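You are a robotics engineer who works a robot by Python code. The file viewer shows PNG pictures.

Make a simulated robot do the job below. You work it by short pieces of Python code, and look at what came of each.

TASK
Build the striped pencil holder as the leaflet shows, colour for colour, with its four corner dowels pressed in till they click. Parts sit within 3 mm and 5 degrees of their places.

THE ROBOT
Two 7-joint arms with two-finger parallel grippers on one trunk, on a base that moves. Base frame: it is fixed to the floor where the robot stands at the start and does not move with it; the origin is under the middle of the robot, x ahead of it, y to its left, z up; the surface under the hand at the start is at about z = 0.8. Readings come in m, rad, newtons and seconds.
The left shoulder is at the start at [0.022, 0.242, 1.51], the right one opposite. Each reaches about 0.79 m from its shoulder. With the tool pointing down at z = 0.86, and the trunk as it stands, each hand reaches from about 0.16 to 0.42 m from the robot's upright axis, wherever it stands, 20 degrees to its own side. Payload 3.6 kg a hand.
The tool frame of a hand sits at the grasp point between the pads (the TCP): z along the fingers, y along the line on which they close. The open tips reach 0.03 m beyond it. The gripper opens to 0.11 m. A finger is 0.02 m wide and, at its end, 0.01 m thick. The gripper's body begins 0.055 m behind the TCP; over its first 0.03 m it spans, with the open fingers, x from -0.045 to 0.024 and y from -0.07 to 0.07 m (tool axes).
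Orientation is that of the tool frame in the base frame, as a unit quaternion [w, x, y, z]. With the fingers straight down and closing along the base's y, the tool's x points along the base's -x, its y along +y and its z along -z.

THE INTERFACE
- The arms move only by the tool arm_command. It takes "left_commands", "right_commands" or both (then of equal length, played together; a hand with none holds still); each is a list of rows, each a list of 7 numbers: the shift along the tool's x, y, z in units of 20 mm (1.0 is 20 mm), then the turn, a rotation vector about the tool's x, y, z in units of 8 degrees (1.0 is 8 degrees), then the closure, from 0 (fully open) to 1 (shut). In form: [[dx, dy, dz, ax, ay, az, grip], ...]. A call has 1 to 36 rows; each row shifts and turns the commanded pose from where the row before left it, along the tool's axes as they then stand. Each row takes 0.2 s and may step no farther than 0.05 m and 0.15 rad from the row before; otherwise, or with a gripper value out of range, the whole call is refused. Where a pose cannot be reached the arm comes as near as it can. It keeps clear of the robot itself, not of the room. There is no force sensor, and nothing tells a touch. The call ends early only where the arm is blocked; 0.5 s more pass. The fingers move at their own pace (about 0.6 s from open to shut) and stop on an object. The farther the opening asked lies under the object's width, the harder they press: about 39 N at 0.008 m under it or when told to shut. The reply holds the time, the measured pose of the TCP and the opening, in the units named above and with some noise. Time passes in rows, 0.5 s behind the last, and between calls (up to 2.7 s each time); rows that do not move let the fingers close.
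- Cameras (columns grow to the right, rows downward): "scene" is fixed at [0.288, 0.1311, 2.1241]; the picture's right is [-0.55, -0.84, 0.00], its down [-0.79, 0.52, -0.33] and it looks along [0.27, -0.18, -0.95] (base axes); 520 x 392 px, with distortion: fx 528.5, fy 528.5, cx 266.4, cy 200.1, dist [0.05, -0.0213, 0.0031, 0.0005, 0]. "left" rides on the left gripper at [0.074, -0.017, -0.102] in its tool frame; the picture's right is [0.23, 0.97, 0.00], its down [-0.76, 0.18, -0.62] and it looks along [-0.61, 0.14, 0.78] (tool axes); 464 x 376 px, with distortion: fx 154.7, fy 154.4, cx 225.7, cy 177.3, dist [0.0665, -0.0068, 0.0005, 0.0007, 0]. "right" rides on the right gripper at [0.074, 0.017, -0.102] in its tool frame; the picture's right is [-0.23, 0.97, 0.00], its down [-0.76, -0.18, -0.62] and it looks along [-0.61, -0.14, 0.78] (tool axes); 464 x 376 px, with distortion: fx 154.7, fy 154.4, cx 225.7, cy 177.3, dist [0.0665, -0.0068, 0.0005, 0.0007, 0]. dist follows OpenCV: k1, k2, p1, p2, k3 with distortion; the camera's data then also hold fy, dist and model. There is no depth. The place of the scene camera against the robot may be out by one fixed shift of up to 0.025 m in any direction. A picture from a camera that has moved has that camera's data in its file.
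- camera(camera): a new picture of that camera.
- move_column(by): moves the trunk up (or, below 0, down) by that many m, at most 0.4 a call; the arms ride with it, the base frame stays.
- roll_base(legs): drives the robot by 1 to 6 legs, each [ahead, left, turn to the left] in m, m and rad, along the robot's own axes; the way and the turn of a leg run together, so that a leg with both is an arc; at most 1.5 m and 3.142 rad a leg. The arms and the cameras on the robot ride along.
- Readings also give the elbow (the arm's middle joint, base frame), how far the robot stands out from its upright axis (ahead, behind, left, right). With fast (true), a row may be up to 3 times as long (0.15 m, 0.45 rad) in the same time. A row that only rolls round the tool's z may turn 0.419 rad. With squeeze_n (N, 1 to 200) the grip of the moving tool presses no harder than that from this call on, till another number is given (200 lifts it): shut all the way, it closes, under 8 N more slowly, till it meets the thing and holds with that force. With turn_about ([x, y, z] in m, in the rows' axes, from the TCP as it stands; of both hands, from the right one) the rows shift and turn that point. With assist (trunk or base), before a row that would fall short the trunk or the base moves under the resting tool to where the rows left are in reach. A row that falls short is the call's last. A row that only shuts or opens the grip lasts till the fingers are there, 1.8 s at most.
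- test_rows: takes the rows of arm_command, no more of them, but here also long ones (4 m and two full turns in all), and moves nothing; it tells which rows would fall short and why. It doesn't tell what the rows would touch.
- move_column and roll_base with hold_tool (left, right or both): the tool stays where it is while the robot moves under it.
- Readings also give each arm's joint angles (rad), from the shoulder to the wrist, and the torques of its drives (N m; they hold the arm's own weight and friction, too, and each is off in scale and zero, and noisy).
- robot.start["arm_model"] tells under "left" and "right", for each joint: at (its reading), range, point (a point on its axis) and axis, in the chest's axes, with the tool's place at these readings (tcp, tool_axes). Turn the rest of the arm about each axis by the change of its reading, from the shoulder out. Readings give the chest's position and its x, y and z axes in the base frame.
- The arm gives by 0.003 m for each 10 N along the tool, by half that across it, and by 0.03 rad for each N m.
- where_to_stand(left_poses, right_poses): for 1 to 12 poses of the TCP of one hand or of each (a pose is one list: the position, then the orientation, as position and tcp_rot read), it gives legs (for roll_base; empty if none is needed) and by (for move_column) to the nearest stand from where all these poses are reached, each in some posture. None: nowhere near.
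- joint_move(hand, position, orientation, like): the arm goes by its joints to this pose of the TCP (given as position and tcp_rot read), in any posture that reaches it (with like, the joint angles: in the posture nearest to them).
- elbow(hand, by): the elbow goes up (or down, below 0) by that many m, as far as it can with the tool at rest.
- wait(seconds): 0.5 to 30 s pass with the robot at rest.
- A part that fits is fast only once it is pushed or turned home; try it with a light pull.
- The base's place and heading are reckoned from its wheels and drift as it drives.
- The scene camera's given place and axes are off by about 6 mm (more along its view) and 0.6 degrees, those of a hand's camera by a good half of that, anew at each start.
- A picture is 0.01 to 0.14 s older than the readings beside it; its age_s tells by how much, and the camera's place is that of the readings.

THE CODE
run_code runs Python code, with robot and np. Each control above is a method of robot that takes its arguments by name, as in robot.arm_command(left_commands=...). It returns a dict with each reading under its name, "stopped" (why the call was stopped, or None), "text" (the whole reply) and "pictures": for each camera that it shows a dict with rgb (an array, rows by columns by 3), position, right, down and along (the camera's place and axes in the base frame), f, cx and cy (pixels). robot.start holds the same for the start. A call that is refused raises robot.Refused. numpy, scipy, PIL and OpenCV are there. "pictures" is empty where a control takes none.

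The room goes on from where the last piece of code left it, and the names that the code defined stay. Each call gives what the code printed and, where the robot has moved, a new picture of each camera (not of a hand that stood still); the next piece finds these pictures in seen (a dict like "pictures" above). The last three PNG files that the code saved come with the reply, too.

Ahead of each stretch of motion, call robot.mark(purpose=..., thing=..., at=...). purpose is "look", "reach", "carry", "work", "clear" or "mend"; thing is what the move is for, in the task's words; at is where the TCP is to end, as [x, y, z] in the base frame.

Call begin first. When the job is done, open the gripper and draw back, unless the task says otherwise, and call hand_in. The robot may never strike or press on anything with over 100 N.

Request:
begin()

```text
The code runs in /workdir/runs/start0.
time_s: 0.0
left_position: [0.3992, 0.0981, 1.1304]
left_tcp_rot: [-0.001, 0.0, 1.0, 0.0]
left_opening: 0.1098
left_joint angles: [0.325, -0.106, -0.354, 1.672, 1.159, -2.693, 1.52]
left_joint torques: [10.88, -3.76, 0.17, 5.83, -0.18, 0.08, -0.17]
left_elbow: [0.145, 0.1981, 1.2263]
right_position: [0.4763, -0.2818, 1.1569]
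right_tcp_rot: [0.0, 0.0, 1.0, 0.0]
right_opening: 0.1098
right_joint angles: [0.564, -0.145, 0.309, 1.473, 1.791, 2.578, 1.782]
right_joint torques: [13.29, 0.2, -1.33, 5.38, 0.05, 0.02, 0.07]
right_elbow: [0.2088, -0.2053, 1.2606]
trunk travel left (down, up): [-0.623, 0.14]
robot x, y, heading: [-0.0007, 0.0001, -0.0]
stands out: [0.528, 0.27, 0.3, 0.353]
chest position: [0.003, -0.0005, 1.5094]
chest axes: [[1.0, 0.0, -0.0052], [0.0, 1.0, 0.0001], [0.0052, -0.0001, 1.0]]
at 0 s; pictures: scene, right, left
```

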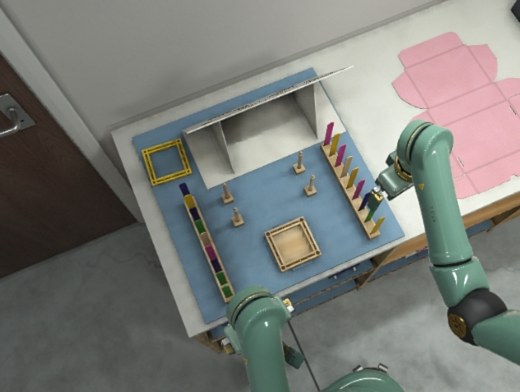

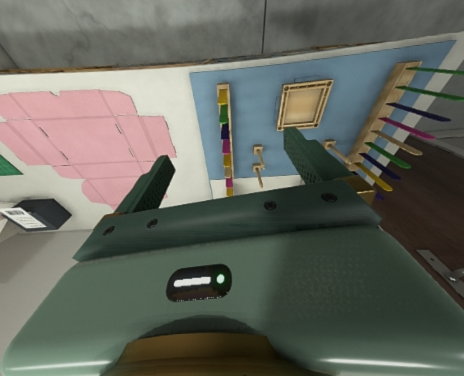

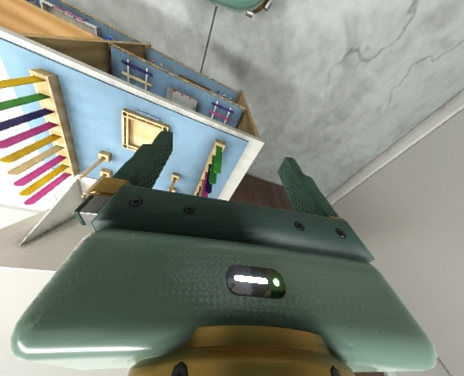

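```python
from PIL import Image
import cv2, json
print(robot.start.keys())
P=robot.start['pictures']
for k,v in P.items():
    print(k,{a:(b if a!='rgb' else b.shape) for a,b in v.items()})
def save(img,name,box=None,s=3):
    im=Image.fromarray(img)
    if box: im=im.crop(box)
    im=im.resize((int(im.width*s),int(im.height*s)),Image.BICUBIC)
    im.save(name)
save(P['scene']['rgb'],'s0.png',(110,50,420,350),4)
save(P['right']['rgb'],'r0.png',(180,30,464,220),4)
save(P['left']['rgb'],'l0.png',(0,20,280,250),4)
print(robot.start['arm_model'])
```

```text
dict_keys(['stopped', 'text', 'time_s', 'left_position', 'left_tcp_rot', 'left_opening', 'left_joint angles', 'left_joint torques', 'left_elbow', 'right_position', 'right_tcp_rot', 'right_opening', 'right_joint angles', 'right_joint torques', 'right_elbow', 'trunk travel left (down, up)', 'robot x, y, heading', 'stands out', 'chest position', 'chest axes', 'pictures', 'arm_model'])
scene {'position': array([0.288 , 0.1311, 2.1241]), 'right': array([-0.5476, -0.8367,  0.    ]), 'down': array([-0.791 ,  0.5177, -0.3261]), 'along': array([ 0.2729, -0.1786, -0.9453]), 'f': 528.5, 'cx': 266.4, 'cy': 200.1, 'fy': 528.5, 'dist': array([ 0.05  , -0.0213,  0.0031,  0.0005,  0.    ]), 'model': 'radial', 'age_s': 0.04, 'rgb': (392, 520, 3)}
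right {'position': array([ 0.4007, -0.2656,  1.2583]), 'right': array([ 2.281e-01,  9.737e-01, -8.000e-04]), 'down': array([ 0.7621, -0.178 ,  0.6226]), 'along': array([ 0.6061, -0.1426, -0.7825]), 'f': 154.7, 'cx': 225.7, 'cy': 177.3, 'fy': 154.4, 'dist': array([ 0.0665, -0.0068,  0.0005,  0.0007,  0.    ]), 'model': 'radial', 'age_s': 0.051, 'rgb': (376, 464, 3)}
left {'position': array([0.326 , 0.0802, 1.2321]), 'right': array([-2.286e-01,  9.735e-01, -4.000e-04]), 'down': array([0.7626, 0.1792, 0.6215]), 'along': array([ 0.6052,  0.1418, -0.7834]), 'f': 154.7, 'cx': 225.7, 'cy': 177.3, 'fy': 154.4, 'dist': array([ 0.0665, -0.0068,  0.0005,  0.0007,  0.    ]), 'model': 'radial', 'age_s': 0.031, 'rgb': (376, 464, 3)}
{'left': {'at': [0.3255, -0.10629, -0.35483, 1.67237, 1.15907, -2.69234, 1.51931], 'range': [[-1.15192, 2.96706], [-0.40143, 2.56563], [-2.56563, 2.56563], [0.03491, 2.51327], [-2.86234, 2.86234], [-2.86234, 2.86234], [-3.00197, 3.00197]], 'point': [[0.0194, 0.1738, 0.0002], [0.0194, 0.2418, 0.0002], [0.0492, 0.2319, -0.0879], [0.1443, 0.1986, -0.2839], [0.2335, 0.1638, -0.2707], [0.398, 0.0986, -0.1867], [0.3982, 0.0986, -0.2417]], 'axis': [[0.0, -1.0, 0.0001], [0.9474, 0.0, 0.3201], [-0.3183, 0.1061, 0.942], [-0.361, -0.9324, -0.017], [-0.8398, 0.3329, -0.4288], [-0.8669, -0.045, 0.4964], [-0.0043, -0.0002, 1.0]], 'slides': [False, False, False, False, False, False, False], 'tcp': [0.3988, 0.0987, -0.3767], 'tool_axes': [[-1.0, -0.0005, -0.0043], [-0.0005, 1.0, 0.0002], [0.0043, 0.0002, -1.0]]}, 'right': {'at': [0.56374, -0.14469, 0.30892, 1.47271, 1.79053, 2.57768, 1.78163], 'range': [[-1.15192, 2.96706], [-0.40143, 2.56563], [-2.56563, 2.56563], [0.03491, 2.51327], [-2.86234, 2.86234], [-2.86234, 2.86234], [-3.00197, 3.00197]], 'point': [[0.0194, -0.1736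, 0.0003], [0.0194, -0.2416, 0.0003], [0.069, -0.2281, -0.078], [0.2087, -0.2054, -0.2469], [0.3024, -0.2267, -0.2367], [0.474, -0.2825, -0.1607], [0.4743, -0.2825, -0.2157]], 'axis': [[0.0, -1.0, 0.0001], [-0.8451, 0.0, -0.5347], [0.5291, 0.1442, -0.8362], [-0.1834, -0.9427, -0.2786], [0.8763, -0.2852, 0.3882], [0.8494, 0.1815, -0.4956], [0.0053, 0.0003, -1.0]], 'slides': [False, False, False, False, False, False, False], 'tcp': [0.475, -0.2825, -0.3507], 'tool_axes': [[-1.0, -0.0001, -0.0053], [-0.0001, 1.0, 0.0003], [0.0053, 0.0003, -1.0]]}}
at 0 s; pictures: s0.png, r0.png, l0.png
```

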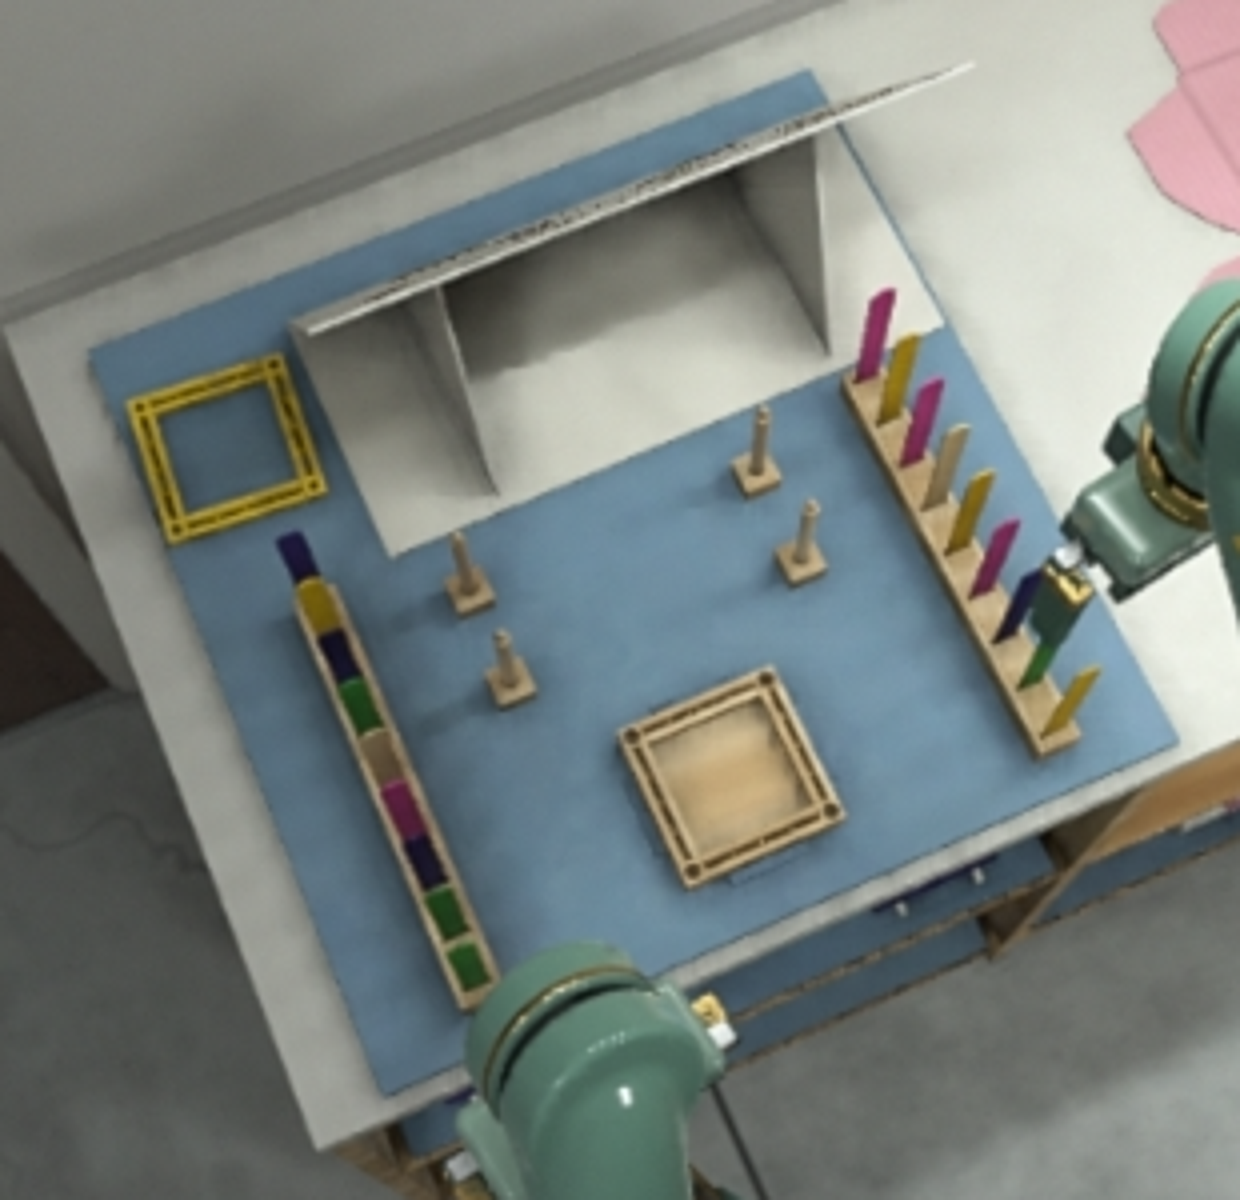

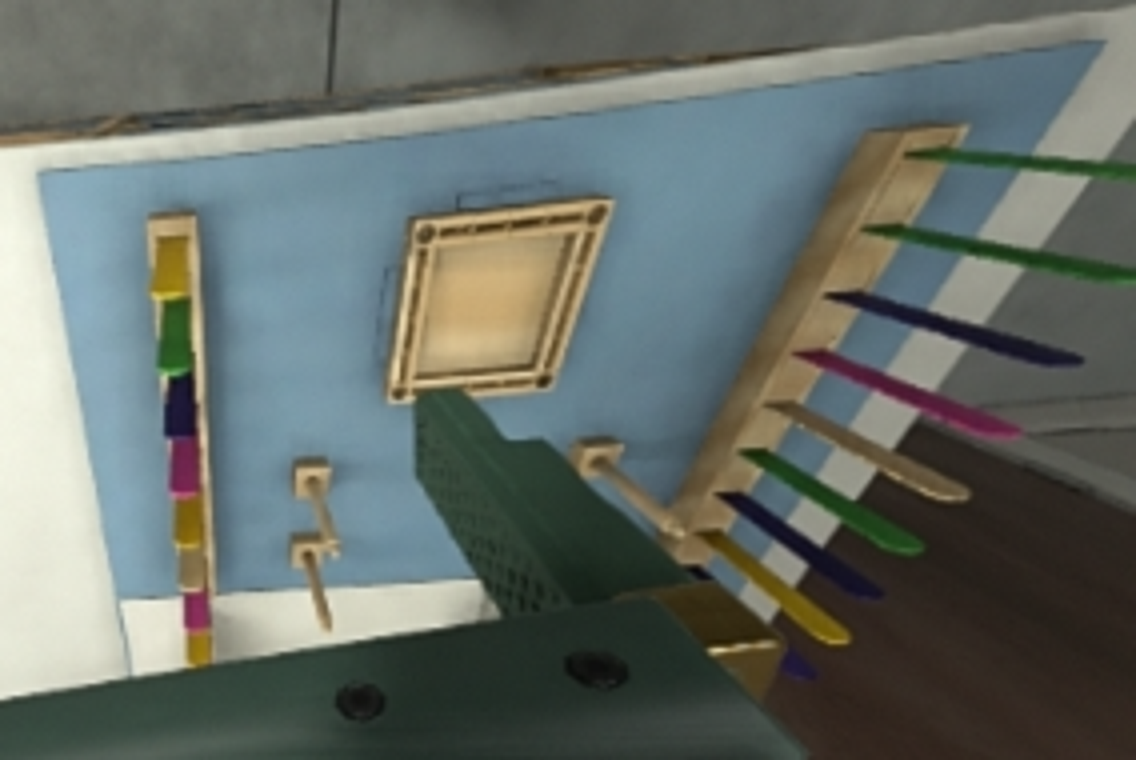

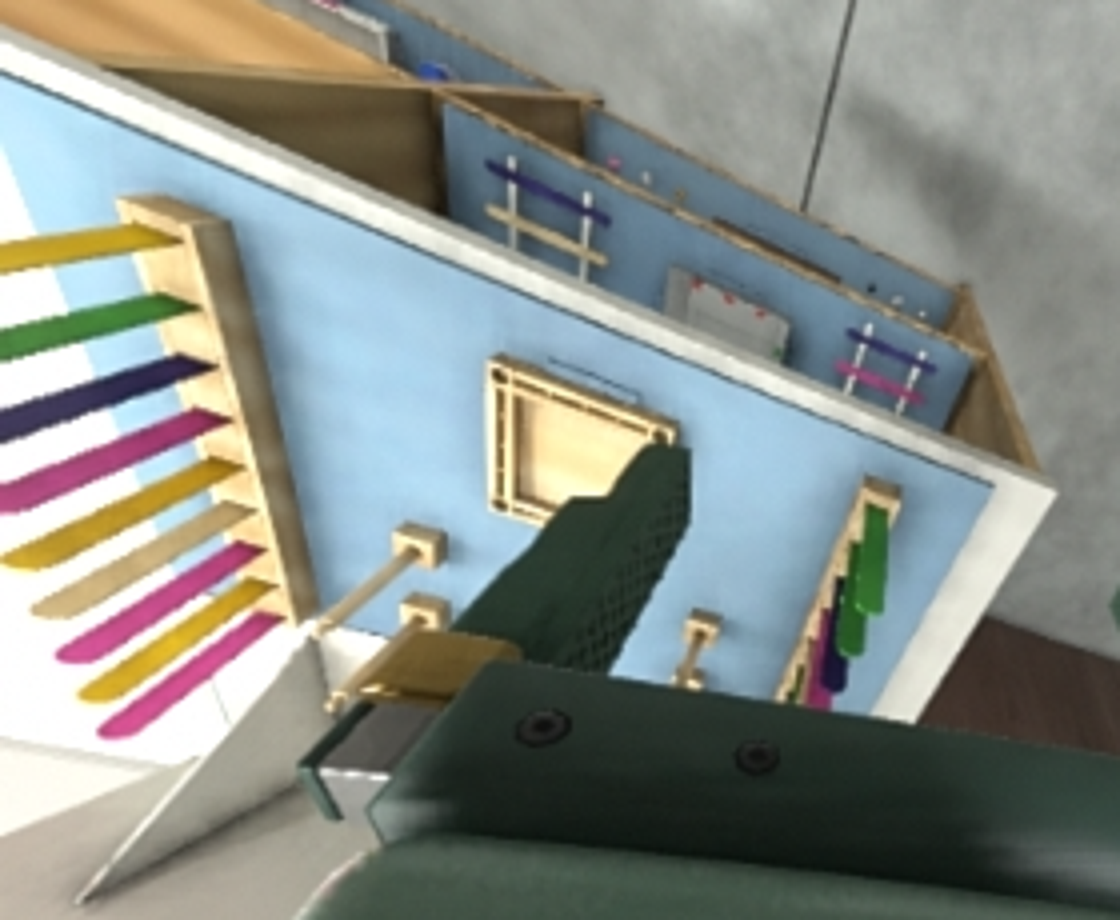

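```python
from scipy.spatial.transform import Rotation as Rot
def K(c): return np.array([[c['f'],0,c['cx']],[0,c['fy'],c['cy']],[0,0,1.]])
def Rc(c):
    M=np.array([c['right'],c['down'],c['along']]).T
    u,s,vt=np.linalg.svd(M); return u@vt
def ray(c,uv):
    p=cv2.undistortPointsIter(np.array([[uv]],float),K(c),np.array(c['dist'],float),None,None,(cv2.TERM_CRITERIA_COUNT|cv2.TERM_CRITERIA_EPS,100,1e-9))[0,0]
    d=Rc(c)@np.array([p[0],p[1],1.]); return np.array(c['position'],float),d/np.linalg.norm(d)
def onz(c,uv,z):
    o,d=ray(c,uv); return o+d*(z-o[2])/d[2]
def proj(c,X):
    X=np.atleast_2d(np.array(X,float)); Y=(X-c['position'])@Rc(c)
    x=Y[:,0]/Y[:,2]; y=Y[:,1]/Y[:,2]; k1,k2,p1,p2,k3=c['dist']; r2=x*x+y*y
    g=1+k1*r2+k2*r2*r2+k3*r2**3
    xd=x*g+2*p1*x*y+p2*(r2+2*x*x); yd=y*g+p1*(r2+2*y*y)+2*p2*x*y
    return np.stack([c['f']*xd+c['cx'],c['fy']*yd+c['cy']],1)
def tri(obs):
    A=np.zeros((3,3));b=np.zeros(3);rs=[]
    for c,uv in obs:
        o,d=ray(c,uv);M=np.eye(3)-np.outer(d,d);A+=M;b+=M@o;rs.append((o,M))
    X=np.linalg.solve(A,b); return X,[round(float(np.linalg.norm(M@(X-o))),4) for o,M in rs]
np.set_printoptions(precision=4,suppress=True,linewidth=160)
S=P['scene'];R0=P['right'];L0=P['left']
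s=lambda x,y:(110+x/4-.5,50+y/4-.5); r=lambda x,y:(180+x/4-.5,30+y/4-.5); l=lambda x,y:(x/4-.5,20+y/4-.5)
print('mat near right',tri([(S,s(1178,741)),(R0,r(39,172))]))
print('mat near left',tri([(S,s(385,1097)),(R0,r(1106,41)),(L0,l(993,486))]))
print('base hole NR',tri([(S,s(832,811)),(R0,r(426,234)),(L0,l(502,376))]))
print('base hole NL',tri([(S,s(693,872)),(R0,r(598,212)),(L0,l(662,436))]))
print('base hole FR',tri([(S,s(766,679)),(R0,r(398,393)),(L0,l(499,504))]))
print('base hole FL',tri([(S,s(630,736)),(R0,r(544,382))]))
print('dowel R1 top',tri([(S,s(812,503)),(R0,r(337,553)),(L0,l(315,632))]))
print('dowel R2 top',tri([(S,s(763,409)),(R0,r(328,628)),(L0,l(331,705))]))
print('yellow R top',tri([(S,s(1094,670)),(R0,r(169,295))]))
print('leaflet top R',tri([(S,s(973,65)),(L0,l(78,902))]))
for n,p in dict(sbFL=(290,325),sbNL=(391,556),sbNR=(944,326),sbFR=(830,120),rib1=(497,493),rib2=(829,356),frame1=(140,408),frame2=(274,364),frame3=(314,486),frame4=(178,528),matFL=(89,351),matFR=(810,68),tabFL=(5,328),tabNL=(318,1150)).items():
    print(n,onz(S,s(*p),0.8))
```

```text
mat near right (array([ 0.4094, -0.3662,  0.7884]), [0.0119, 0.0119])
mat near left (array([0.4952, 0.1804, 0.8202]), [0.0138, 0.0098, 0.0069])
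base hole NR (array([ 0.4928, -0.1403,  0.8268]), [0.0169, 0.0084, 0.0104])
base hole NL (array([ 0.5062, -0.0462,  0.8306]), [0.0152, 0.0081, 0.01])
base hole FR (array([ 0.5843, -0.1556,  0.8311]), [0.0149, 0.0094, 0.0099])
base hole FL (array([ 0.5926, -0.0678,  0.8441]), [0.0105, 0.0105])
dowel R1 top (array([ 0.6382, -0.2193,  0.9283]), [0.0135, 0.0087, 0.0109])
dowel R2 top (array([ 0.7044, -0.23  ,  0.9278]), [0.0116, 0.0074, 0.0112])
yellow R top (array([ 0.4491, -0.2827,  0.9931]), [0.0109, 0.0109])
leaflet top R (array([ 0.8163, -0.3969,  1.006 ]), [0.0577, 0.0577])
sbFL [ 0.9688 -0.0347  0.8   ]
sbNL [ 0.7841 -0.0049  0.8   ]
sbNR [ 0.7199 -0.4135  0.8   ]
sbFR [ 0.8975 -0.4414  0.8   ]
rib1 [ 0.7838 -0.0881  0.8   ]
rib2 [ 0.7447 -0.3339  0.8   ]
frame1 [0.9703 0.0825 0.8   ]
frame2 [ 0.949  -0.0105  0.8   ]
frame3 [0.8558 0.0125 0.8   ]
frame4 [0.8793 0.1039 0.8   ]
matFL [1.0271 0.0909 0.8   ]
matFR [ 0.9408 -0.454   0.8   ]
tabFL [1.0741 0.1309 0.8   ]
tabNL [0.4798 0.2295 0.8   ]
at 0 s; pictures: none, as the robot has not moved
```

```python
pts={'matNL':(s(385,1097),r(1106,41),l(993,486)),
'NR':(s(832,811),r(426,234),l(502,376)),
'NL':(s(693,872),r(598,212),l(662,436)),
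'FR':(s(766,679),r(398,393),l(499,504)),
'd1':(s(812,503),r(337,553),l(315,632)),
'd2':(s(763,409),r(328,628),l(331,705)),
'd1b':(s(802,558),r(313,480),l(413,548)),
'dL1b':(s(512,682),r(600,458),l(700,628)),
}
Xs={}
for k,(a,b,c) in pts.items():
    X,e=tri([(R0,b),(L0,c)]);Xs[k]=X;print(k,X,e,proj(S,X)[0]-a)
from scipy.optimize import least_squares
def f(p):
    c=dict(S);c['position']=S['position']+p
    return np.concatenate([(proj(c,Xs[k])[0]-pts[k][0]) for k in pts]+[p/0.02])
o=least_squares(f,np.zeros(3));print(o.x,o.fun)
S1=dict(S);S1['position']=S['position']+o.x
print('leaflet top R',tri([(S1,s(973,65)),(L0,l(78,902))]))
print('rib top',tri([(S1,s(815,140)),(L0,l(78,902))]))
save(P['left']['rgb'],'l0.png',(0,130,160,300),7)
save(P['scene']['rgb'],'s0.png',(170,55,370,195),6)
```

```text
matNL [0.5068 0.1892 0.8072] [0.0005, 0.0005] [-8.4105 -6.0643]
NR [ 0.5041 -0.1385  0.817 ] [0.0006, 0.0006] [-8.8409 -6.4798]
NL [ 0.5177 -0.0426  0.8195] [0.0008, 0.0008] [-8.5458 -6.0254]
FR [ 0.5996 -0.1556  0.8171] [0.0002, 0.0002] [-7.9003 -7.0761]
d1 [ 0.6568 -0.2212  0.915 ] [0.0008, 0.0008] [-8.5427 -7.4156]
d2 [ 0.7258 -0.2327  0.9137] [0.0001, 0.0001] [-8.1171 -7.2781]
d1b [ 0.6542 -0.2215  0.8174] [0.001, 0.001] [-7.8577 -6.2998]
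dL1b [ 0.6831 -0.0135  0.8203] [0.0024, 0.0024] [-8.0053 -5.2756]
[0.0232 0.01   0.0107] [ 0.4924  0.2614 -0.7144 -0.103  -0.1924  0.361   0.1    -0.722  -0.1934 -0.5705  0.1369 -0.4522 -0.0449  0.0428  0.275   1.0855  1.1612  0.5009  0.5328]
leaflet top R (array([ 0.8441, -0.407 ,  0.9947]), [0.0477, 0.0477])
rib top (array([ 0.8231, -0.3294,  1.0094]), [0.0005, 0.0005])
at 0 s; pictures: l0.png, s0.png
```

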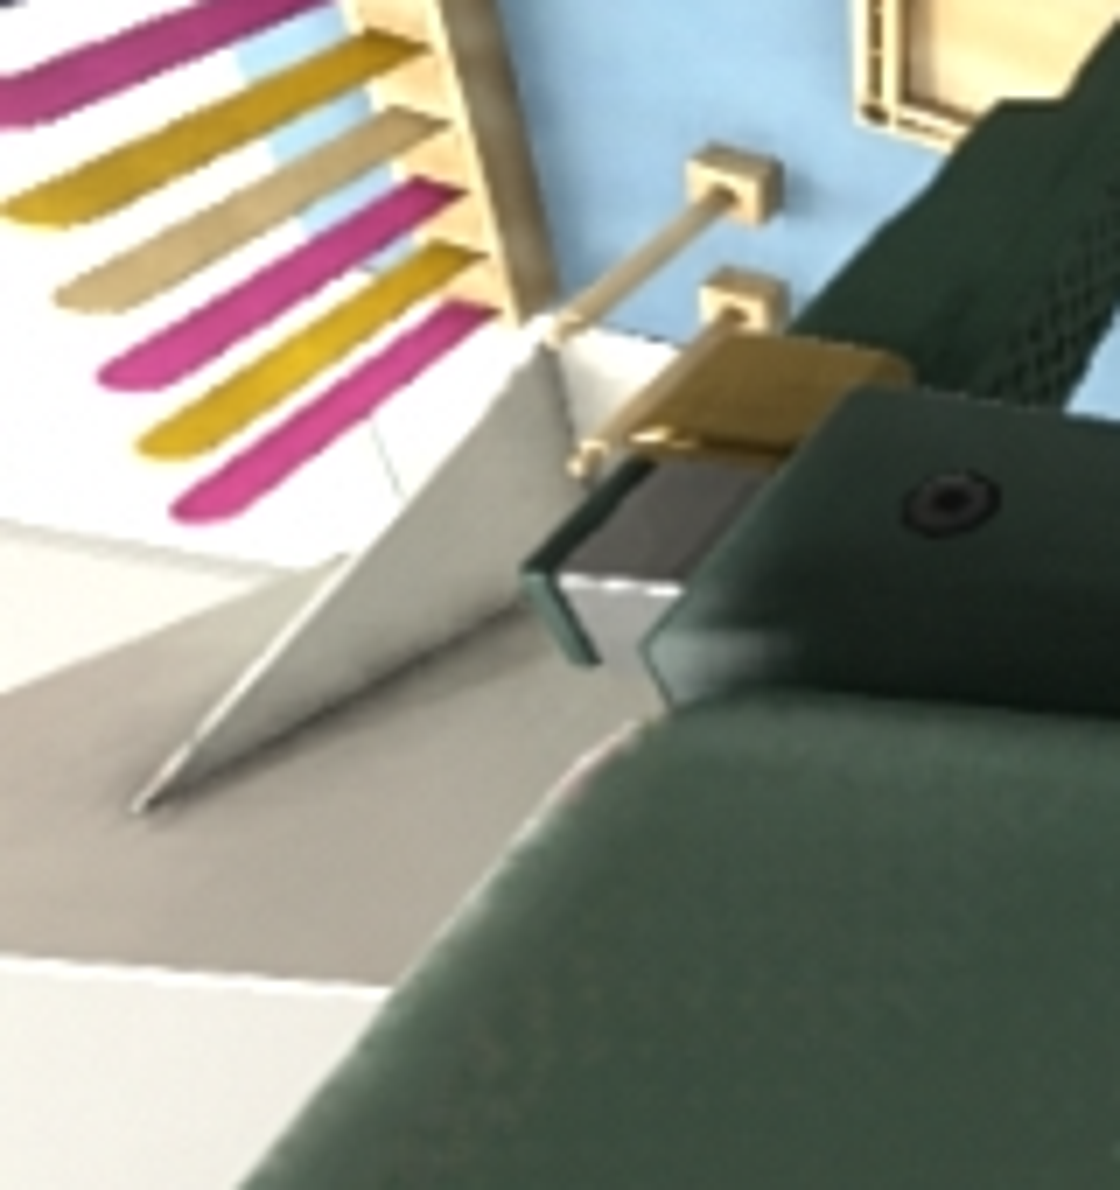

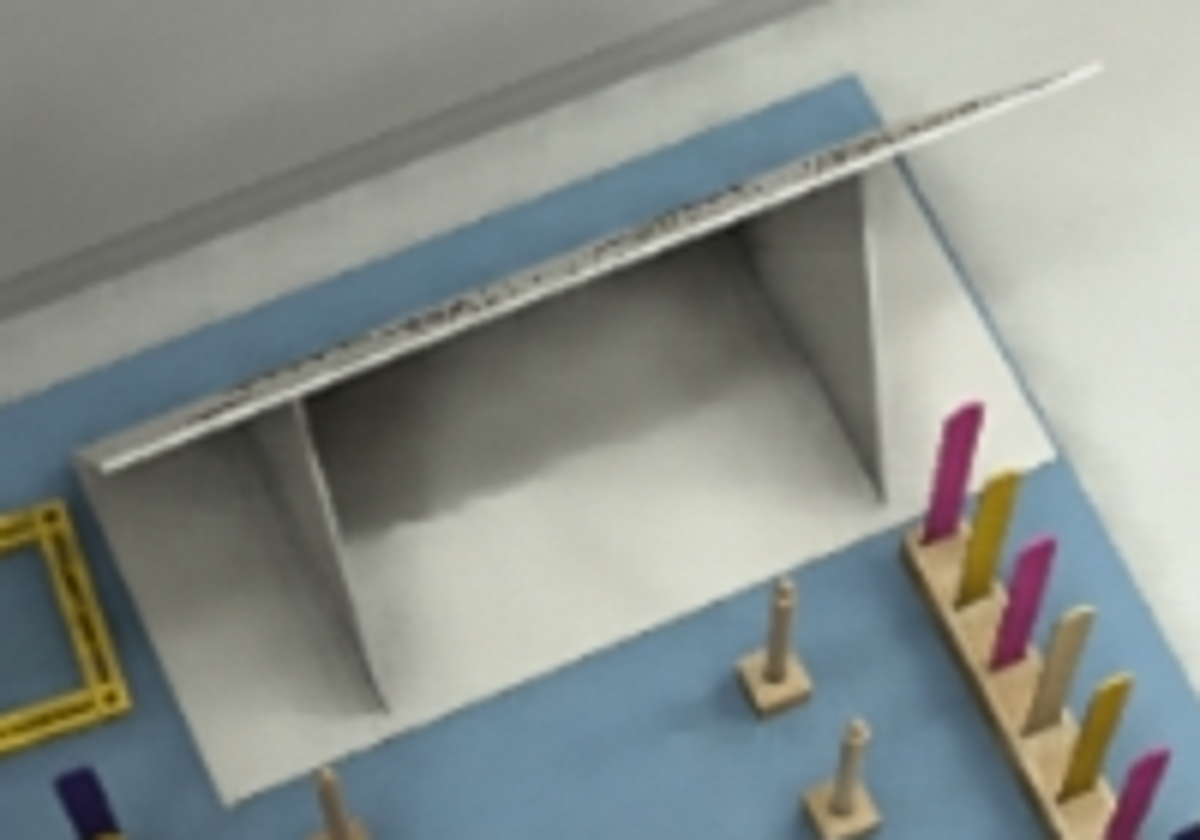

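```python
import time
for n,p in dict(sbFL=(290,325),sbNL=(391,556),sbNR=(944,326),rib1=(497,493),rib2=(829,356),frame1=(140,408),frame2=(274,364),frame3=(314,486),frame4=(178,528),matFL=(89,351),matFR=(810,68),matNL=(385,1097),matNR=(1178,741),tabFL=(5,328),tabNL=(318,1150),tabF2=(840,2)).items():
    print(n,onz(S1,s(*p),0.805))
for z in (1.0,1.04,1.06,1.08,1.1,1.12):
    a=onz(S1,s(310,331),z);b=onz(S1,s(973,65),z);print(z,a,b,np.linalg.norm(a-b))
save(S['rgb'],'s0.png',None,2.5)
```

```text
sbFL [ 0.9949 -0.0254  0.805 ]
sbNL [0.8095 0.0045 0.805 ]
sbNR [ 0.7449 -0.4058  0.805 ]
rib1 [ 0.8092 -0.079   0.805 ]
rib2 [ 0.7699 -0.3258  0.805 ]
frame1 [0.9964 0.0923 0.805 ]
frame2 [ 0.9751 -0.0011  0.805 ]
frame3 [0.8814 0.022  0.805 ]
frame4 [0.9051 0.1138 0.805 ]
matFL [1.0535 0.1008 0.805 ]
matFR [ 0.9668 -0.4465  0.805 ]
matNL [0.5084 0.1899 0.805 ]
matNR [ 0.4205 -0.3567  0.805 ]
tabFL [1.1006 0.1409 0.805 ]
tabNL [0.5039 0.24   0.805 ]
tabF2 [ 1.0008 -0.4969  0.805 ]
1.0 [ 0.8848 -0.0089  1.    ] [ 0.8169 -0.4459  1.    ] 0.44222175249390566
1.04 [ 0.8645 -0.0036  1.04  ] [ 0.7991 -0.4252  1.04  ] 0.42663348406547064
1.06 [ 0.8544 -0.001   1.06  ] [ 0.7902 -0.4149  1.06  ] 0.41883934985125315
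1.08 [0.8443 0.0017 1.08  ] [ 0.7813 -0.4045  1.08  ] 0.4110452156370357
1.1 [0.8342 0.0043 1.1   ] [ 0.7724 -0.3942  1.1   ] 0.4032510814228182
1.12 [0.8241 0.007  1.12  ] [ 0.7634 -0.3838  1.12  ] 0.39545694720860064
at 0 s; pictures: s0.png
```

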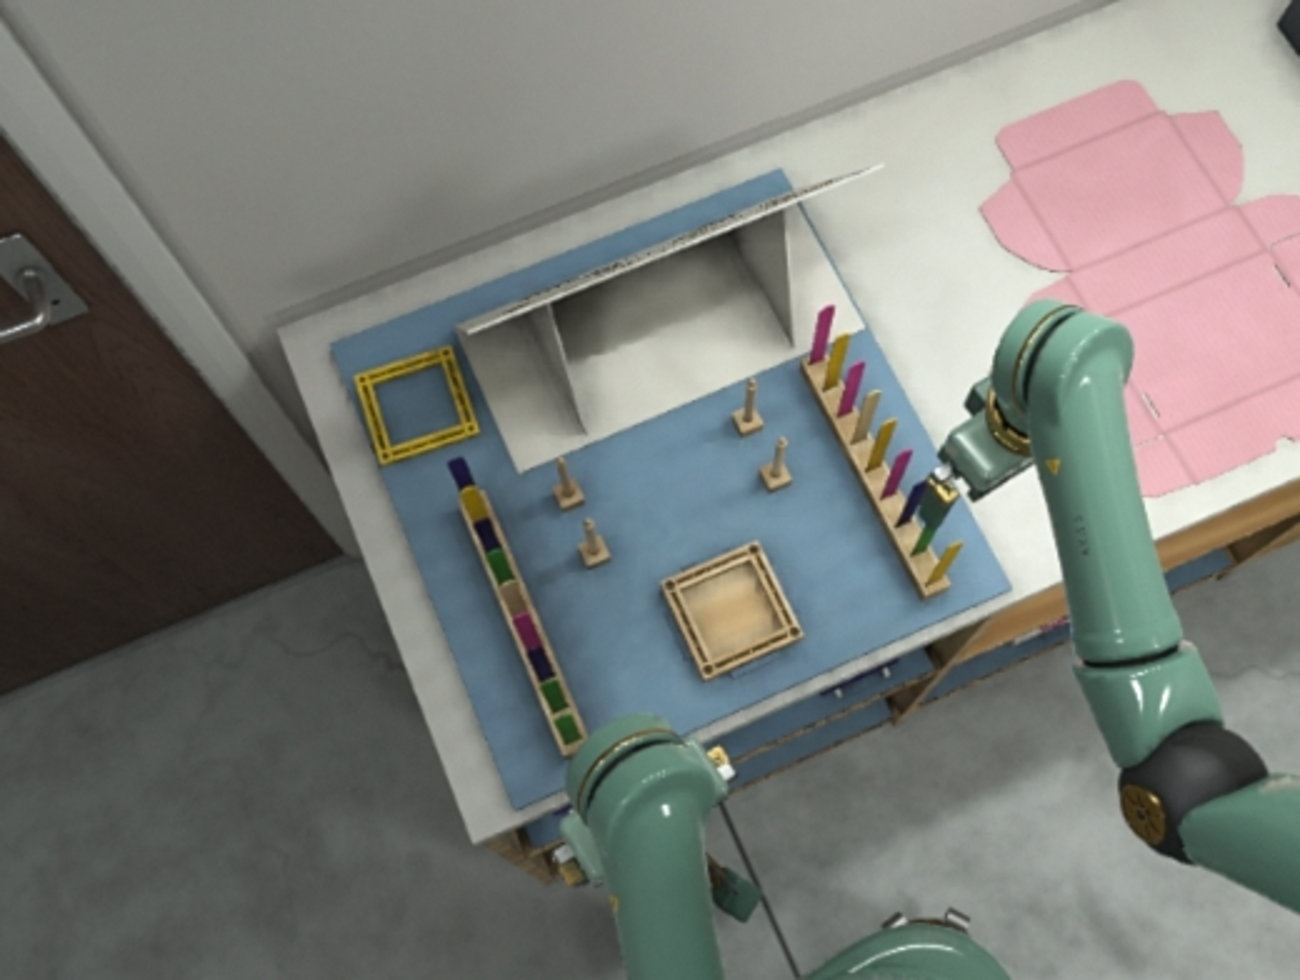

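```python
th=np.radians(-9.0)
U=np.array([np.cos(th),np.sin(th),0]);V=np.array([-np.sin(th),np.cos(th),0]);Z=np.array([0,0,1.])
def T(u,v,z): return u*U+v*V+z*Z
def iT(X): return np.array([X@U,X@V,X[2]])
for n,p in dict(door1=(350/2.5,557/2.5),door2=(0,693/2.5)).items(): print(n,iT(onz(S1,p,0)))
for n,p in dict(sbFL=(290,325),sbNL=(391,556),sbNR=(944,326),frame1=(140,408),frame2=(274,364),frame3=(314,486),frame4=(178,528),matFL=(89,351),matFR=(810,68),matNL=(385,1097),matNR=(1178,741),tabFL=(5,328),tabNL=(318,1150),tabF2=(840,2)).items():
    print(n,iT(onz(S1,s(*p),0.805)))
def q_of(R):
    x,y,z,w=Rot.from_matrix(R).as_quat(); return [w,x,y,z]
def R_of(q): return Rot.from_quat([q[1],q[2],q[3],q[0]]).as_matrix()
def Rdown(yaw_deg,pitch=0):
    # yaw 0: tool y along V, tool x along -U ; pitch>0 leans the fingers toward -toolx (ahead for yaw 0)
    R=np.array([-U,V,-Z]).T
    return Rot.from_rotvec(Z*np.radians(yaw_deg)).as_matrix()@R@Rot.from_rotvec([0,-np.radians(pitch),0]).as_matrix()
def pose(p,R): return [float(x) for x in list(p)+q_of(R)]
for nm,h,p,R in [('holder',"left",T(.568,-.01,.95),Rdown(0)),('holder',"right",T(.568,-.01,.95),Rdown(0)),('farstick','left',T(.82,.2,.95),Rdown(0)),('frame','left',T(.92,.2,.82),Rdown(0)),('frame','left',T(.88,.2,.82),Rdown(0)),('view','left',T(.95,-.05,1.08),Rdown(180)),('view','right',T(.95,-.1,1.1),Rdown(180))]:
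    o=robot.where_to_stand(**{h+'_poses':[pose(p,R)]});print(nm,h,o['text'] if isinstance(o,dict) else o)
```

```text
door1 [1.0831 0.4114 0.    ]
door2 [1.099  0.9974 0.    ]
sbFL [0.9866 0.1305 0.805 ]
sbNL [0.7988 0.1311 0.805 ]
sbNR [ 0.7992 -0.2843  0.805 ]
frame1 [0.9697 0.2471 0.805 ]
frame2 [0.9633 0.1515 0.805 ]
frame3 [0.8671 0.1596 0.805 ]
frame4 [0.8762 0.254  0.805 ]
matFL [1.0247 0.2643 0.805 ]
matFR [ 1.0248 -0.2897  0.805 ]
matNL [0.4724 0.2671 0.805 ]
matNR [ 0.4711 -0.2865  0.805 ]
tabFL [1.0651 0.3113 0.805 ]
tabNL [0.4602 0.3158 0.805 ]
tabF2 [ 1.0662 -0.3342  0.805 ]
holder left legs: [[0.15, -0.075, 0.0]]
by: -0.2
holder right legs: []
by: -0.4
farstick left legs: [[0.15, -0.075, 0.0], [0.0, 0.0, -0.524]]
by: -0.4
frame left legs: [[0.225, 0.15, 0.0], [0.0, 0.0, -1.047]]
by: -0.4
frame left legs: [[0.15, 0.0, 0.0], [0.0, 0.0, -0.524]]
by: -0.6
view left legs: [[0.15, -0.225, 0.0], [0.0, 0.0, -1.047]]
by: -0.3
view right legs: [[0.15, -0.15, 0.0], [0.0, 0.0, 1.047]]
by: -0.3
at 0 s; pictures: scene
```

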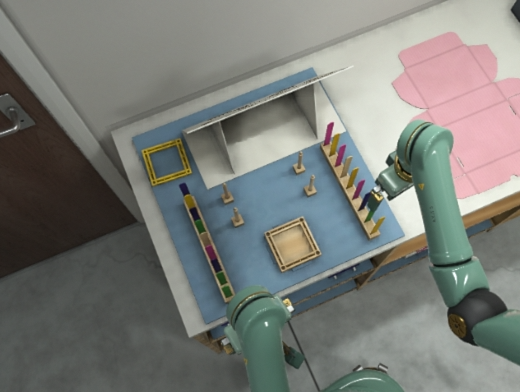

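```python
AM=robot.start['arm_model']
def fk(h,q,full=False):
    m=AM[h];R=np.eye(3);t=np.zeros(3);pts=[];axs=[]
    for i in range(7):
        a=np.array(m['axis'][i]);a=a/np.linalg.norm(a);p=np.array(m['point'][i])
        pts.append(R@p+t);axs.append(R@a)
        Ri=Rot.from_rotvec(a*(q[i]-m['at'][i])).as_matrix()
        t=R@(p-Ri@p)+t;R=R@Ri
    X=R@np.array(m['tcp'])+t;Rt=R@np.array(m['tool_axes']).T
    return (X,Rt,np.array(pts),np.array(axs)) if full else (X,Rt)
for h in AM:
    X,Rt,pp,aa=fk(h,np.zeros(7),True);print(h,X,'\n',Rt,'\n',pp,'\n',aa)
for z in (0.05,0.15,0.3): print('base pts',onz(L0,(240,9),z),onz(L0,(268,8),z),onz(L0,(215,3),z))
print(iT(onz(S1,s(467,975),.96)),iT(onz(S1,s(290,535),.96)),iT(onz(S1,s(1094,670),.96)),iT(onz(S1,s(885,290),.96)))
print(tri([(S1,s(1094,670)),(R0,r(169,295))]),tri([(S1,s(885,290)),(L0,l(105,732))]))
ps=[pose(T(.95,-.08,1.08),Rdown(180)),pose(T(.92,.16,.83),Rdown(0)),pose(T(.8,.2,.95),Rdown(90)),pose(T(.8,-.2,.95),Rdown(90)),pose(T(.52,-.2,.95),Rdown(90)),pose(T(.52,.2,1.0),Rdown(90)),pose(T(.568,0,1.1),Rdown(90)),pose(T(.568,0,1.1),Rdown(0)),pose(T(.568,0,.9),Rdown(0))]
print(robot.where_to_stand(left_poses=ps)['text'])
print(robot.where_to_stand(left_poses=ps[1:])['text'])
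print(robot.where_to_stand(left_poses=ps[2:])['text'])
```

```text
left [ 0.0197  0.2418 -0.7898] 
 [[-1.     -0.0001  0.0002]
 [-0.0001  1.      0.    ]
 [-0.0002  0.     -1.    ]] 
 [[ 0.0194  0.1738  0.0002]
 [ 0.0194  0.2418  0.0002]
 [ 0.0195  0.2418 -0.0933]
 [ 0.0487  0.2418 -0.3118]
 [ 0.0196  0.2418 -0.4039]
 [ 0.0197  0.2418 -0.5998]
 [ 0.0197  0.2417 -0.6548]] 
 [[ 0.     -1.      0.0001]
 [ 1.     -0.      0.0003]
 [-0.0004  0.      1.    ]
 [-0.0001 -1.     -0.    ]
 [-0.0003 -0.0001  1.    ]
 [-0.0001 -0.8659  0.5001]
 [-0.0002 -0.      1.    ]]
right [ 0.0198 -0.2418 -0.7897] 
 [[-1.      0.0002  0.0006]
 [ 0.0002  1.      0.    ]
 [-0.0006  0.     -1.    ]] 
 [[ 0.0194 -0.1736  0.0003]
 [ 0.0194 -0.2416  0.0003]
 [ 0.0195 -0.2416 -0.0934]
 [ 0.0487 -0.2416 -0.3118]
 [ 0.0196 -0.2417 -0.4039]
 [ 0.0197 -0.2417 -0.5997]
 [ 0.0197 -0.2417 -0.6547]] 
 [[ 0.     -1.      0.0001]
 [-1.      0.0001 -0.0004]
 [ 0.0004  0.     -1.    ]
 [ 0.     -1.      0.    ]
 [ 0.0004  0.     -1.    ]
 [ 0.0002 -0.8659 -0.5002]
 [ 0.0006  0.     -1.    ]]
base pts [0.1617 0.1149 0.05  ] [0.128  0.2515 0.05  ] [ 0.1716 -0.0118  0.05  ]
base pts [0.1756 0.112  0.15  ] [0.1447 0.237  0.15  ] [ 0.1847 -0.004   0.15  ]
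base pts [0.1964 0.1076 0.3   ] [0.1698 0.2153 0.3   ] [0.2042 0.0077 0.3   ]
[0.4928 0.1922 0.96  ] [0.7759 0.1874 0.96  ] [ 0.5065 -0.2078  0.96  ] [ 0.7763 -0.2072  0.96  ]
(array([ 0.4699, -0.2896,  0.9463]), [0.0003, 0.0003]) (array([ 0.7387, -0.3324,  0.9461]), [0.001, 0.001])
legs: None
by: None
legs: [[0.15, -0.075, 0.0], [0.0, 0.0, -0.524]]
by: -0.6
legs: [[0.15, -0.225, 0.0], [0.0, 0.0, -0.524]]
by: -0.3
at 0 s; pictures: scene
```

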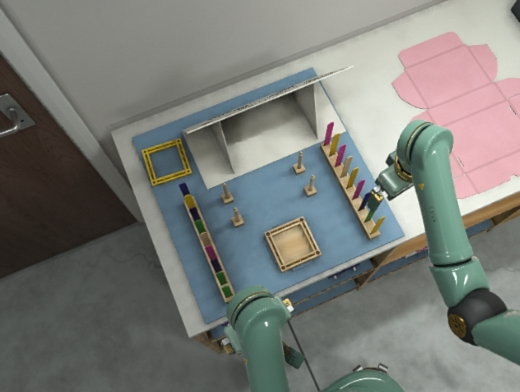

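```python
save(P['left']['rgb'],'l0.png',(170,0,320,60),7)
import re
for h in ('left','right'):
  for u in (.9,.95,1.0,1.05,1.2):
    o=robot.where_to_stand(**{h+'_poses':[pose(T(u,-.08,1.08),Rdown(180))]})
    lg=o.get('legs')
    print(h,u,lg,o.get('by'), iT(np.array([lg[0][0],lg[0][1],0])) if lg else None)
```

```text
left 0.9 [[0.15, -0.225, 0.0], [0.0, 0.0, -1.047]] -0.3 [ 0.1834 -0.1988  0.    ]
left 0.95 [[0.15, -0.225, 0.0], [0.0, 0.0, -1.047]] -0.3 [ 0.1834 -0.1988  0.    ]
left 1.0 None None None
left 1.05 None None None
left 1.2 None None None
right 0.9 [[0.15, -0.15, 0.0], [0.0, 0.0, 1.047]] -0.3 [ 0.1716 -0.1247  0.    ]
right 0.95 [[0.15, -0.15, 0.0], [0.0, 0.0, 1.047]] -0.3 [ 0.1716 -0.1247  0.    ]
right 1.0 [[0.9, 0.525, 0.0]] -0.2 [0.8068 0.6593 0.    ]
right 1.05 [[0.9, 0.525, 0.0]] -0.2 [0.8068 0.6593 0.    ]
right 1.2 None None None
at 0 s; pictures: scene, l0.png
```

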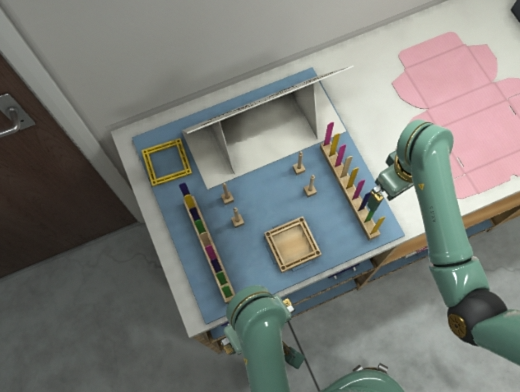

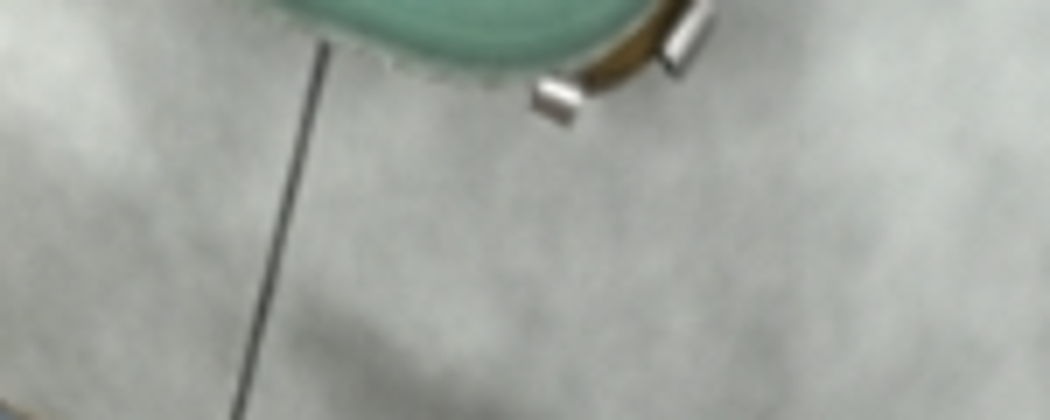

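```python
def rodr(a,t):
    x,y,z=a;c=np.cos(t);s_=np.sin(t);C=1-c
    return np.array([[c+x*x*C,x*y*C-z*s_,x*z*C+y*s_],[y*x*C+z*s_,c+y*y*C,y*z*C-x*s_],[z*x*C-y*s_,z*y*C+x*s_,c+z*z*C]])
MM={h:dict(ax=np.array([np.array(a)/np.linalg.norm(a) for a in AM[h]['axis']]),pt=np.array(AM[h]['point']),at=np.array(AM[h]['at']),tcp=np.array(AM[h]['tcp']),R=np.array(AM[h]['tool_axes']).T,rg=np.array(AM[h]['range'])) for h in AM}
def fk(h,q):
    m=MM[h];R=np.eye(3);t=np.zeros(3);pts=np.zeros((7,3));axs=np.zeros((7,3))
    for i in range(7):
        p=m['pt'][i];pts[i]=R@p+t;axs[i]=R@m['ax'][i]
        Ri=rodr(m['ax'][i],q[i]-m['at'][i]);t=R@(p-Ri@p)+t;R=R@Ri
    return R@m['tcp']+t,R@m['R'],pts,axs
def rv(R): return cv2.Rodrigues(R)[0].ravel()
def ik(h,p,R,q0,it=80,mg=0.05,cen=0.0):
    rg=MM[h]['rg'];lo=rg[:,0]+mg;hi=rg[:,1]-mg;q=np.clip(np.array(q0,float),lo,hi)
    for k in range(it):
        X,Rt,pts,axs=fk(h,q);e=np.r_[p-X,0.3*rv(R@Rt.T)]
        if np.linalg.norm(e)<2e-4 and (cen==0 or k>15): break
        J=np.vstack([np.cross(axs,X-pts).T,0.3*axs.T]);w=np.ones(7)
        for _ in range(3):
            Jw=J*w;Jp=Jw.T@np.linalg.inv(Jw@Jw.T+1e-4*np.eye(6));dq=Jp@e
            bad=((q<=lo+1e-9)&(dq<0))|((q>=hi-1e-9)&(dq>0))
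            if not bad.any():break
            w[bad]=0
        if cen and k<it-10:
            g=1/(q-rg[:,0])**2-1/(rg[:,1]-q)**2;g=np.clip(g*cen,-.1,.1)
            dq=dq+w*((np.eye(7)-Jp@Jw)@g)
        n=np.abs(dq).max()
        if n>.3:dq*=.3/n
        q=np.clip(q+dq,lo,hi)
    X,Rt,pts,axs=fk(h,q)
    return q,np.linalg.norm(np.r_[p-X,0.3*rv(R@Rt.T)]),pts
def stand(u,v,psi,z): return T(u,v,z),Rot.from_euler('z',th+np.radians(psi)).as_matrix()
def iks(h,st,p,R,q0,**k):
    c,Rb=st;q,e,pts=ik(h,Rb.T@(p-c),Rb.T@R,q0,**k);return q,e,pts@Rb.T+c
qL=np.array(robot.start['left_joint angles']);qR=np.array(robot.start['right_joint angles'])
def track(h,st,q,wps,n=8):
    c,Rb=st;X,Rt,_,_=fk(h,q);p0=Rb@X+c;R0_=Rb@Rt;out=[]
    for p,R in wps:
        w=rv(R@R0_.T);emax=0
        for k in range(1,n+1):
            q,e,pts=iks(h,st,p0+(p-p0)*k/n,Rot.from_rotvec(w*k/n).as_matrix()@R0_,q,it=30,cen=0.03);emax=max(e,emax)
        out.append((q.copy(),emax,pts));p0,R0_=p,R
    return out
st=stand(.17,-.03,-60,1.3)
for wps in ([(T(.7,0,1.2),Rdown(-150)),(T(.94,-.08,1.1),Rdown(180))],[(T(.7,0,1.2),Rdown(0)),(T(.8,0,1.2),Rdown(90)),(T(.94,-.08,1.1),Rdown(180))]):
  for q,e,pts in track('left',st,qL,wps): print(q,round(e,4),iT(pts[3]),iT(pts[5]))
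```

```text
[ 0.8763  1.957  -0.7383  2.1716  2.4882 -1.9161 -0.6326] 0.0002 [0.6145 0.2764 1.3803] [0.7001 0.     1.39  ]
[ 1.1516  1.1073 -0.7916  0.8361  1.9106 -2.1531 -1.7238] 0.0001 [0.6991 0.0767 1.2546] [ 0.94   -0.0799  1.29  ]
[ 0.797   1.9922 -0.694   2.1715  2.4781 -1.849   1.9375] 0.0002 [0.6105 0.2752 1.3935] [ 0.7001 -0.0001  1.39  ]
[ 0.1894  2.1608 -0.4793  1.7623  2.5531 -1.4919  2.952 ] 0.0001 [0.6175 0.2119 1.4645] [0.8001 0.     1.39  ]
[-0.3085  2.0784 -0.6867  1.6438  2.8123 -0.1683  2.952 ] 0.2278 [0.6643 0.1607 1.4224] [0.8306 0.0652 1.2055]
at 0 s; pictures: none, as the robot has not moved
```

```python
CAM={}
for h,c in (('left',L0),('right',R0)):
    Rt=R_of(robot.start[h+'_tcp_rot']);p=np.array(robot.start[h+'_position'])
    CAM[h]=dict(t=Rt.T@(c['position']-p),R=Rt.T@Rc(c));print(h,CAM[h])
def simcam(h,p,R):
    c=dict(L0 if h=='left' else R0);c['position']=p+R@CAM[h]['t'];M=R@CAM[h]['R'];c['right'],c['down'],c['along']=M.T;return c
maskL=np.zeros((376,464),np.uint8)
cv2.fillPoly(maskL,[np.array([(162,130),(173,133),(172,153),(151,188),(293,208),(278,175),(284,157),(293,157),(312,178),(345,220),(374,259),(436,340),(436,376),(10,376),(12,340),(93,232),(75,212),(100,180),(117,175),(140,146)])],1)
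BL=T(.987,.131,.807);bw=-V*0.417;bh=T(-.143,0,.253)
def viewsim(p,R,name=None):
    c=simcam('left',p,R);img=np.full((376,464,3),200,np.uint8)
    a,b=np.meshgrid(np.linspace(0,1,22),np.linspace(0,1,16));X=BL+a.reshape(-1,1)*bw+b.reshape(-1,1)*bh
    uv=proj(c,X);r1=np.linalg.norm(proj(c,X+V*.001)-uv,axis=1);r2=np.linalg.norm(proj(c,X+bh/np.linalg.norm(bh)*.001)-uv,axis=1)
    ok=(uv[:,0]>0)&(uv[:,0]<463)&(uv[:,1]>0)&(uv[:,1]<375);vis=ok.copy();vis[ok]=maskL[uv[ok,1].astype(int),uv[ok,0].astype(int)]==0
    img[maskL>0]=(40,70,50)
    for q,v_ in zip(uv,vis): cv2.circle(img,(int(q[0]),int(q[1])),1,(0,0,255) if v_ else (255,0,0),-1)
    print('cam',iT(c['position']),'vis %.2f'%vis.mean(),'res',np.percentile(r1[vis],[10,50,90]),np.percentile(r2[vis],[10,50,90]))
    return img
ims=[viewsim(T(u,v,z),Rdown(y,pt)) for u,v,z,y,pt in [(.94,-.08,1.12,193,0),(.94,-.08,1.05,193,0),(.94,-.08,.98,193,0),(.92,-.08,1.08,193,15),(.94,-.08,1.0,193,15),(.92,-.08,1.08,180,25)]]
Image.fromarray(np.vstack([np.hstack(ims[:3]),np.hstack(ims[3:])])).save('sim.png')
```

```text
left {'t': array([ 0.0734, -0.0179, -0.1016]), 'R': array([[ 0.2286, -0.7614, -0.6067],
       [ 0.9735,  0.1793,  0.1418],
       [ 0.0008, -0.6231,  0.7822]])}
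right {'t': array([ 0.0756,  0.0162, -0.1014]), 'R': array([[-0.2281, -0.762 , -0.6061],
       [ 0.9736, -0.178 , -0.1426],
       [ 0.0008, -0.6226,  0.7825]])}
cam [ 1.0075 -0.046   1.2216] vis 0.87 res [0.403  0.5756 0.9623] [0.3232 0.4249 0.6661]
cam [ 1.0075 -0.046   1.1516] vis 0.72 res [0.4582 0.6864 1.3007] [0.3839 0.512  0.8797]
cam [ 1.0075 -0.046   1.0816] vis 0.53 res [0.5288 0.8208 1.7175] [0.4721 0.6212 1.1274]
cam [ 1.0107 -0.0407  1.1591] vis 0.72 res [0.4827 0.6793 1.3333] [0.5348 0.6578 0.9481]
cam [ 1.0307 -0.0407  1.0791] vis 0.56 res [0.5177 0.7933 1.6553] [0.6037 0.7578 1.1532]
cam [ 1.0294 -0.0621  1.141 ] vis 0.69 res [0.683  0.772  1.1535] [0.7382 0.8531 0.9865]
at 0 s; pictures: sim.png
```

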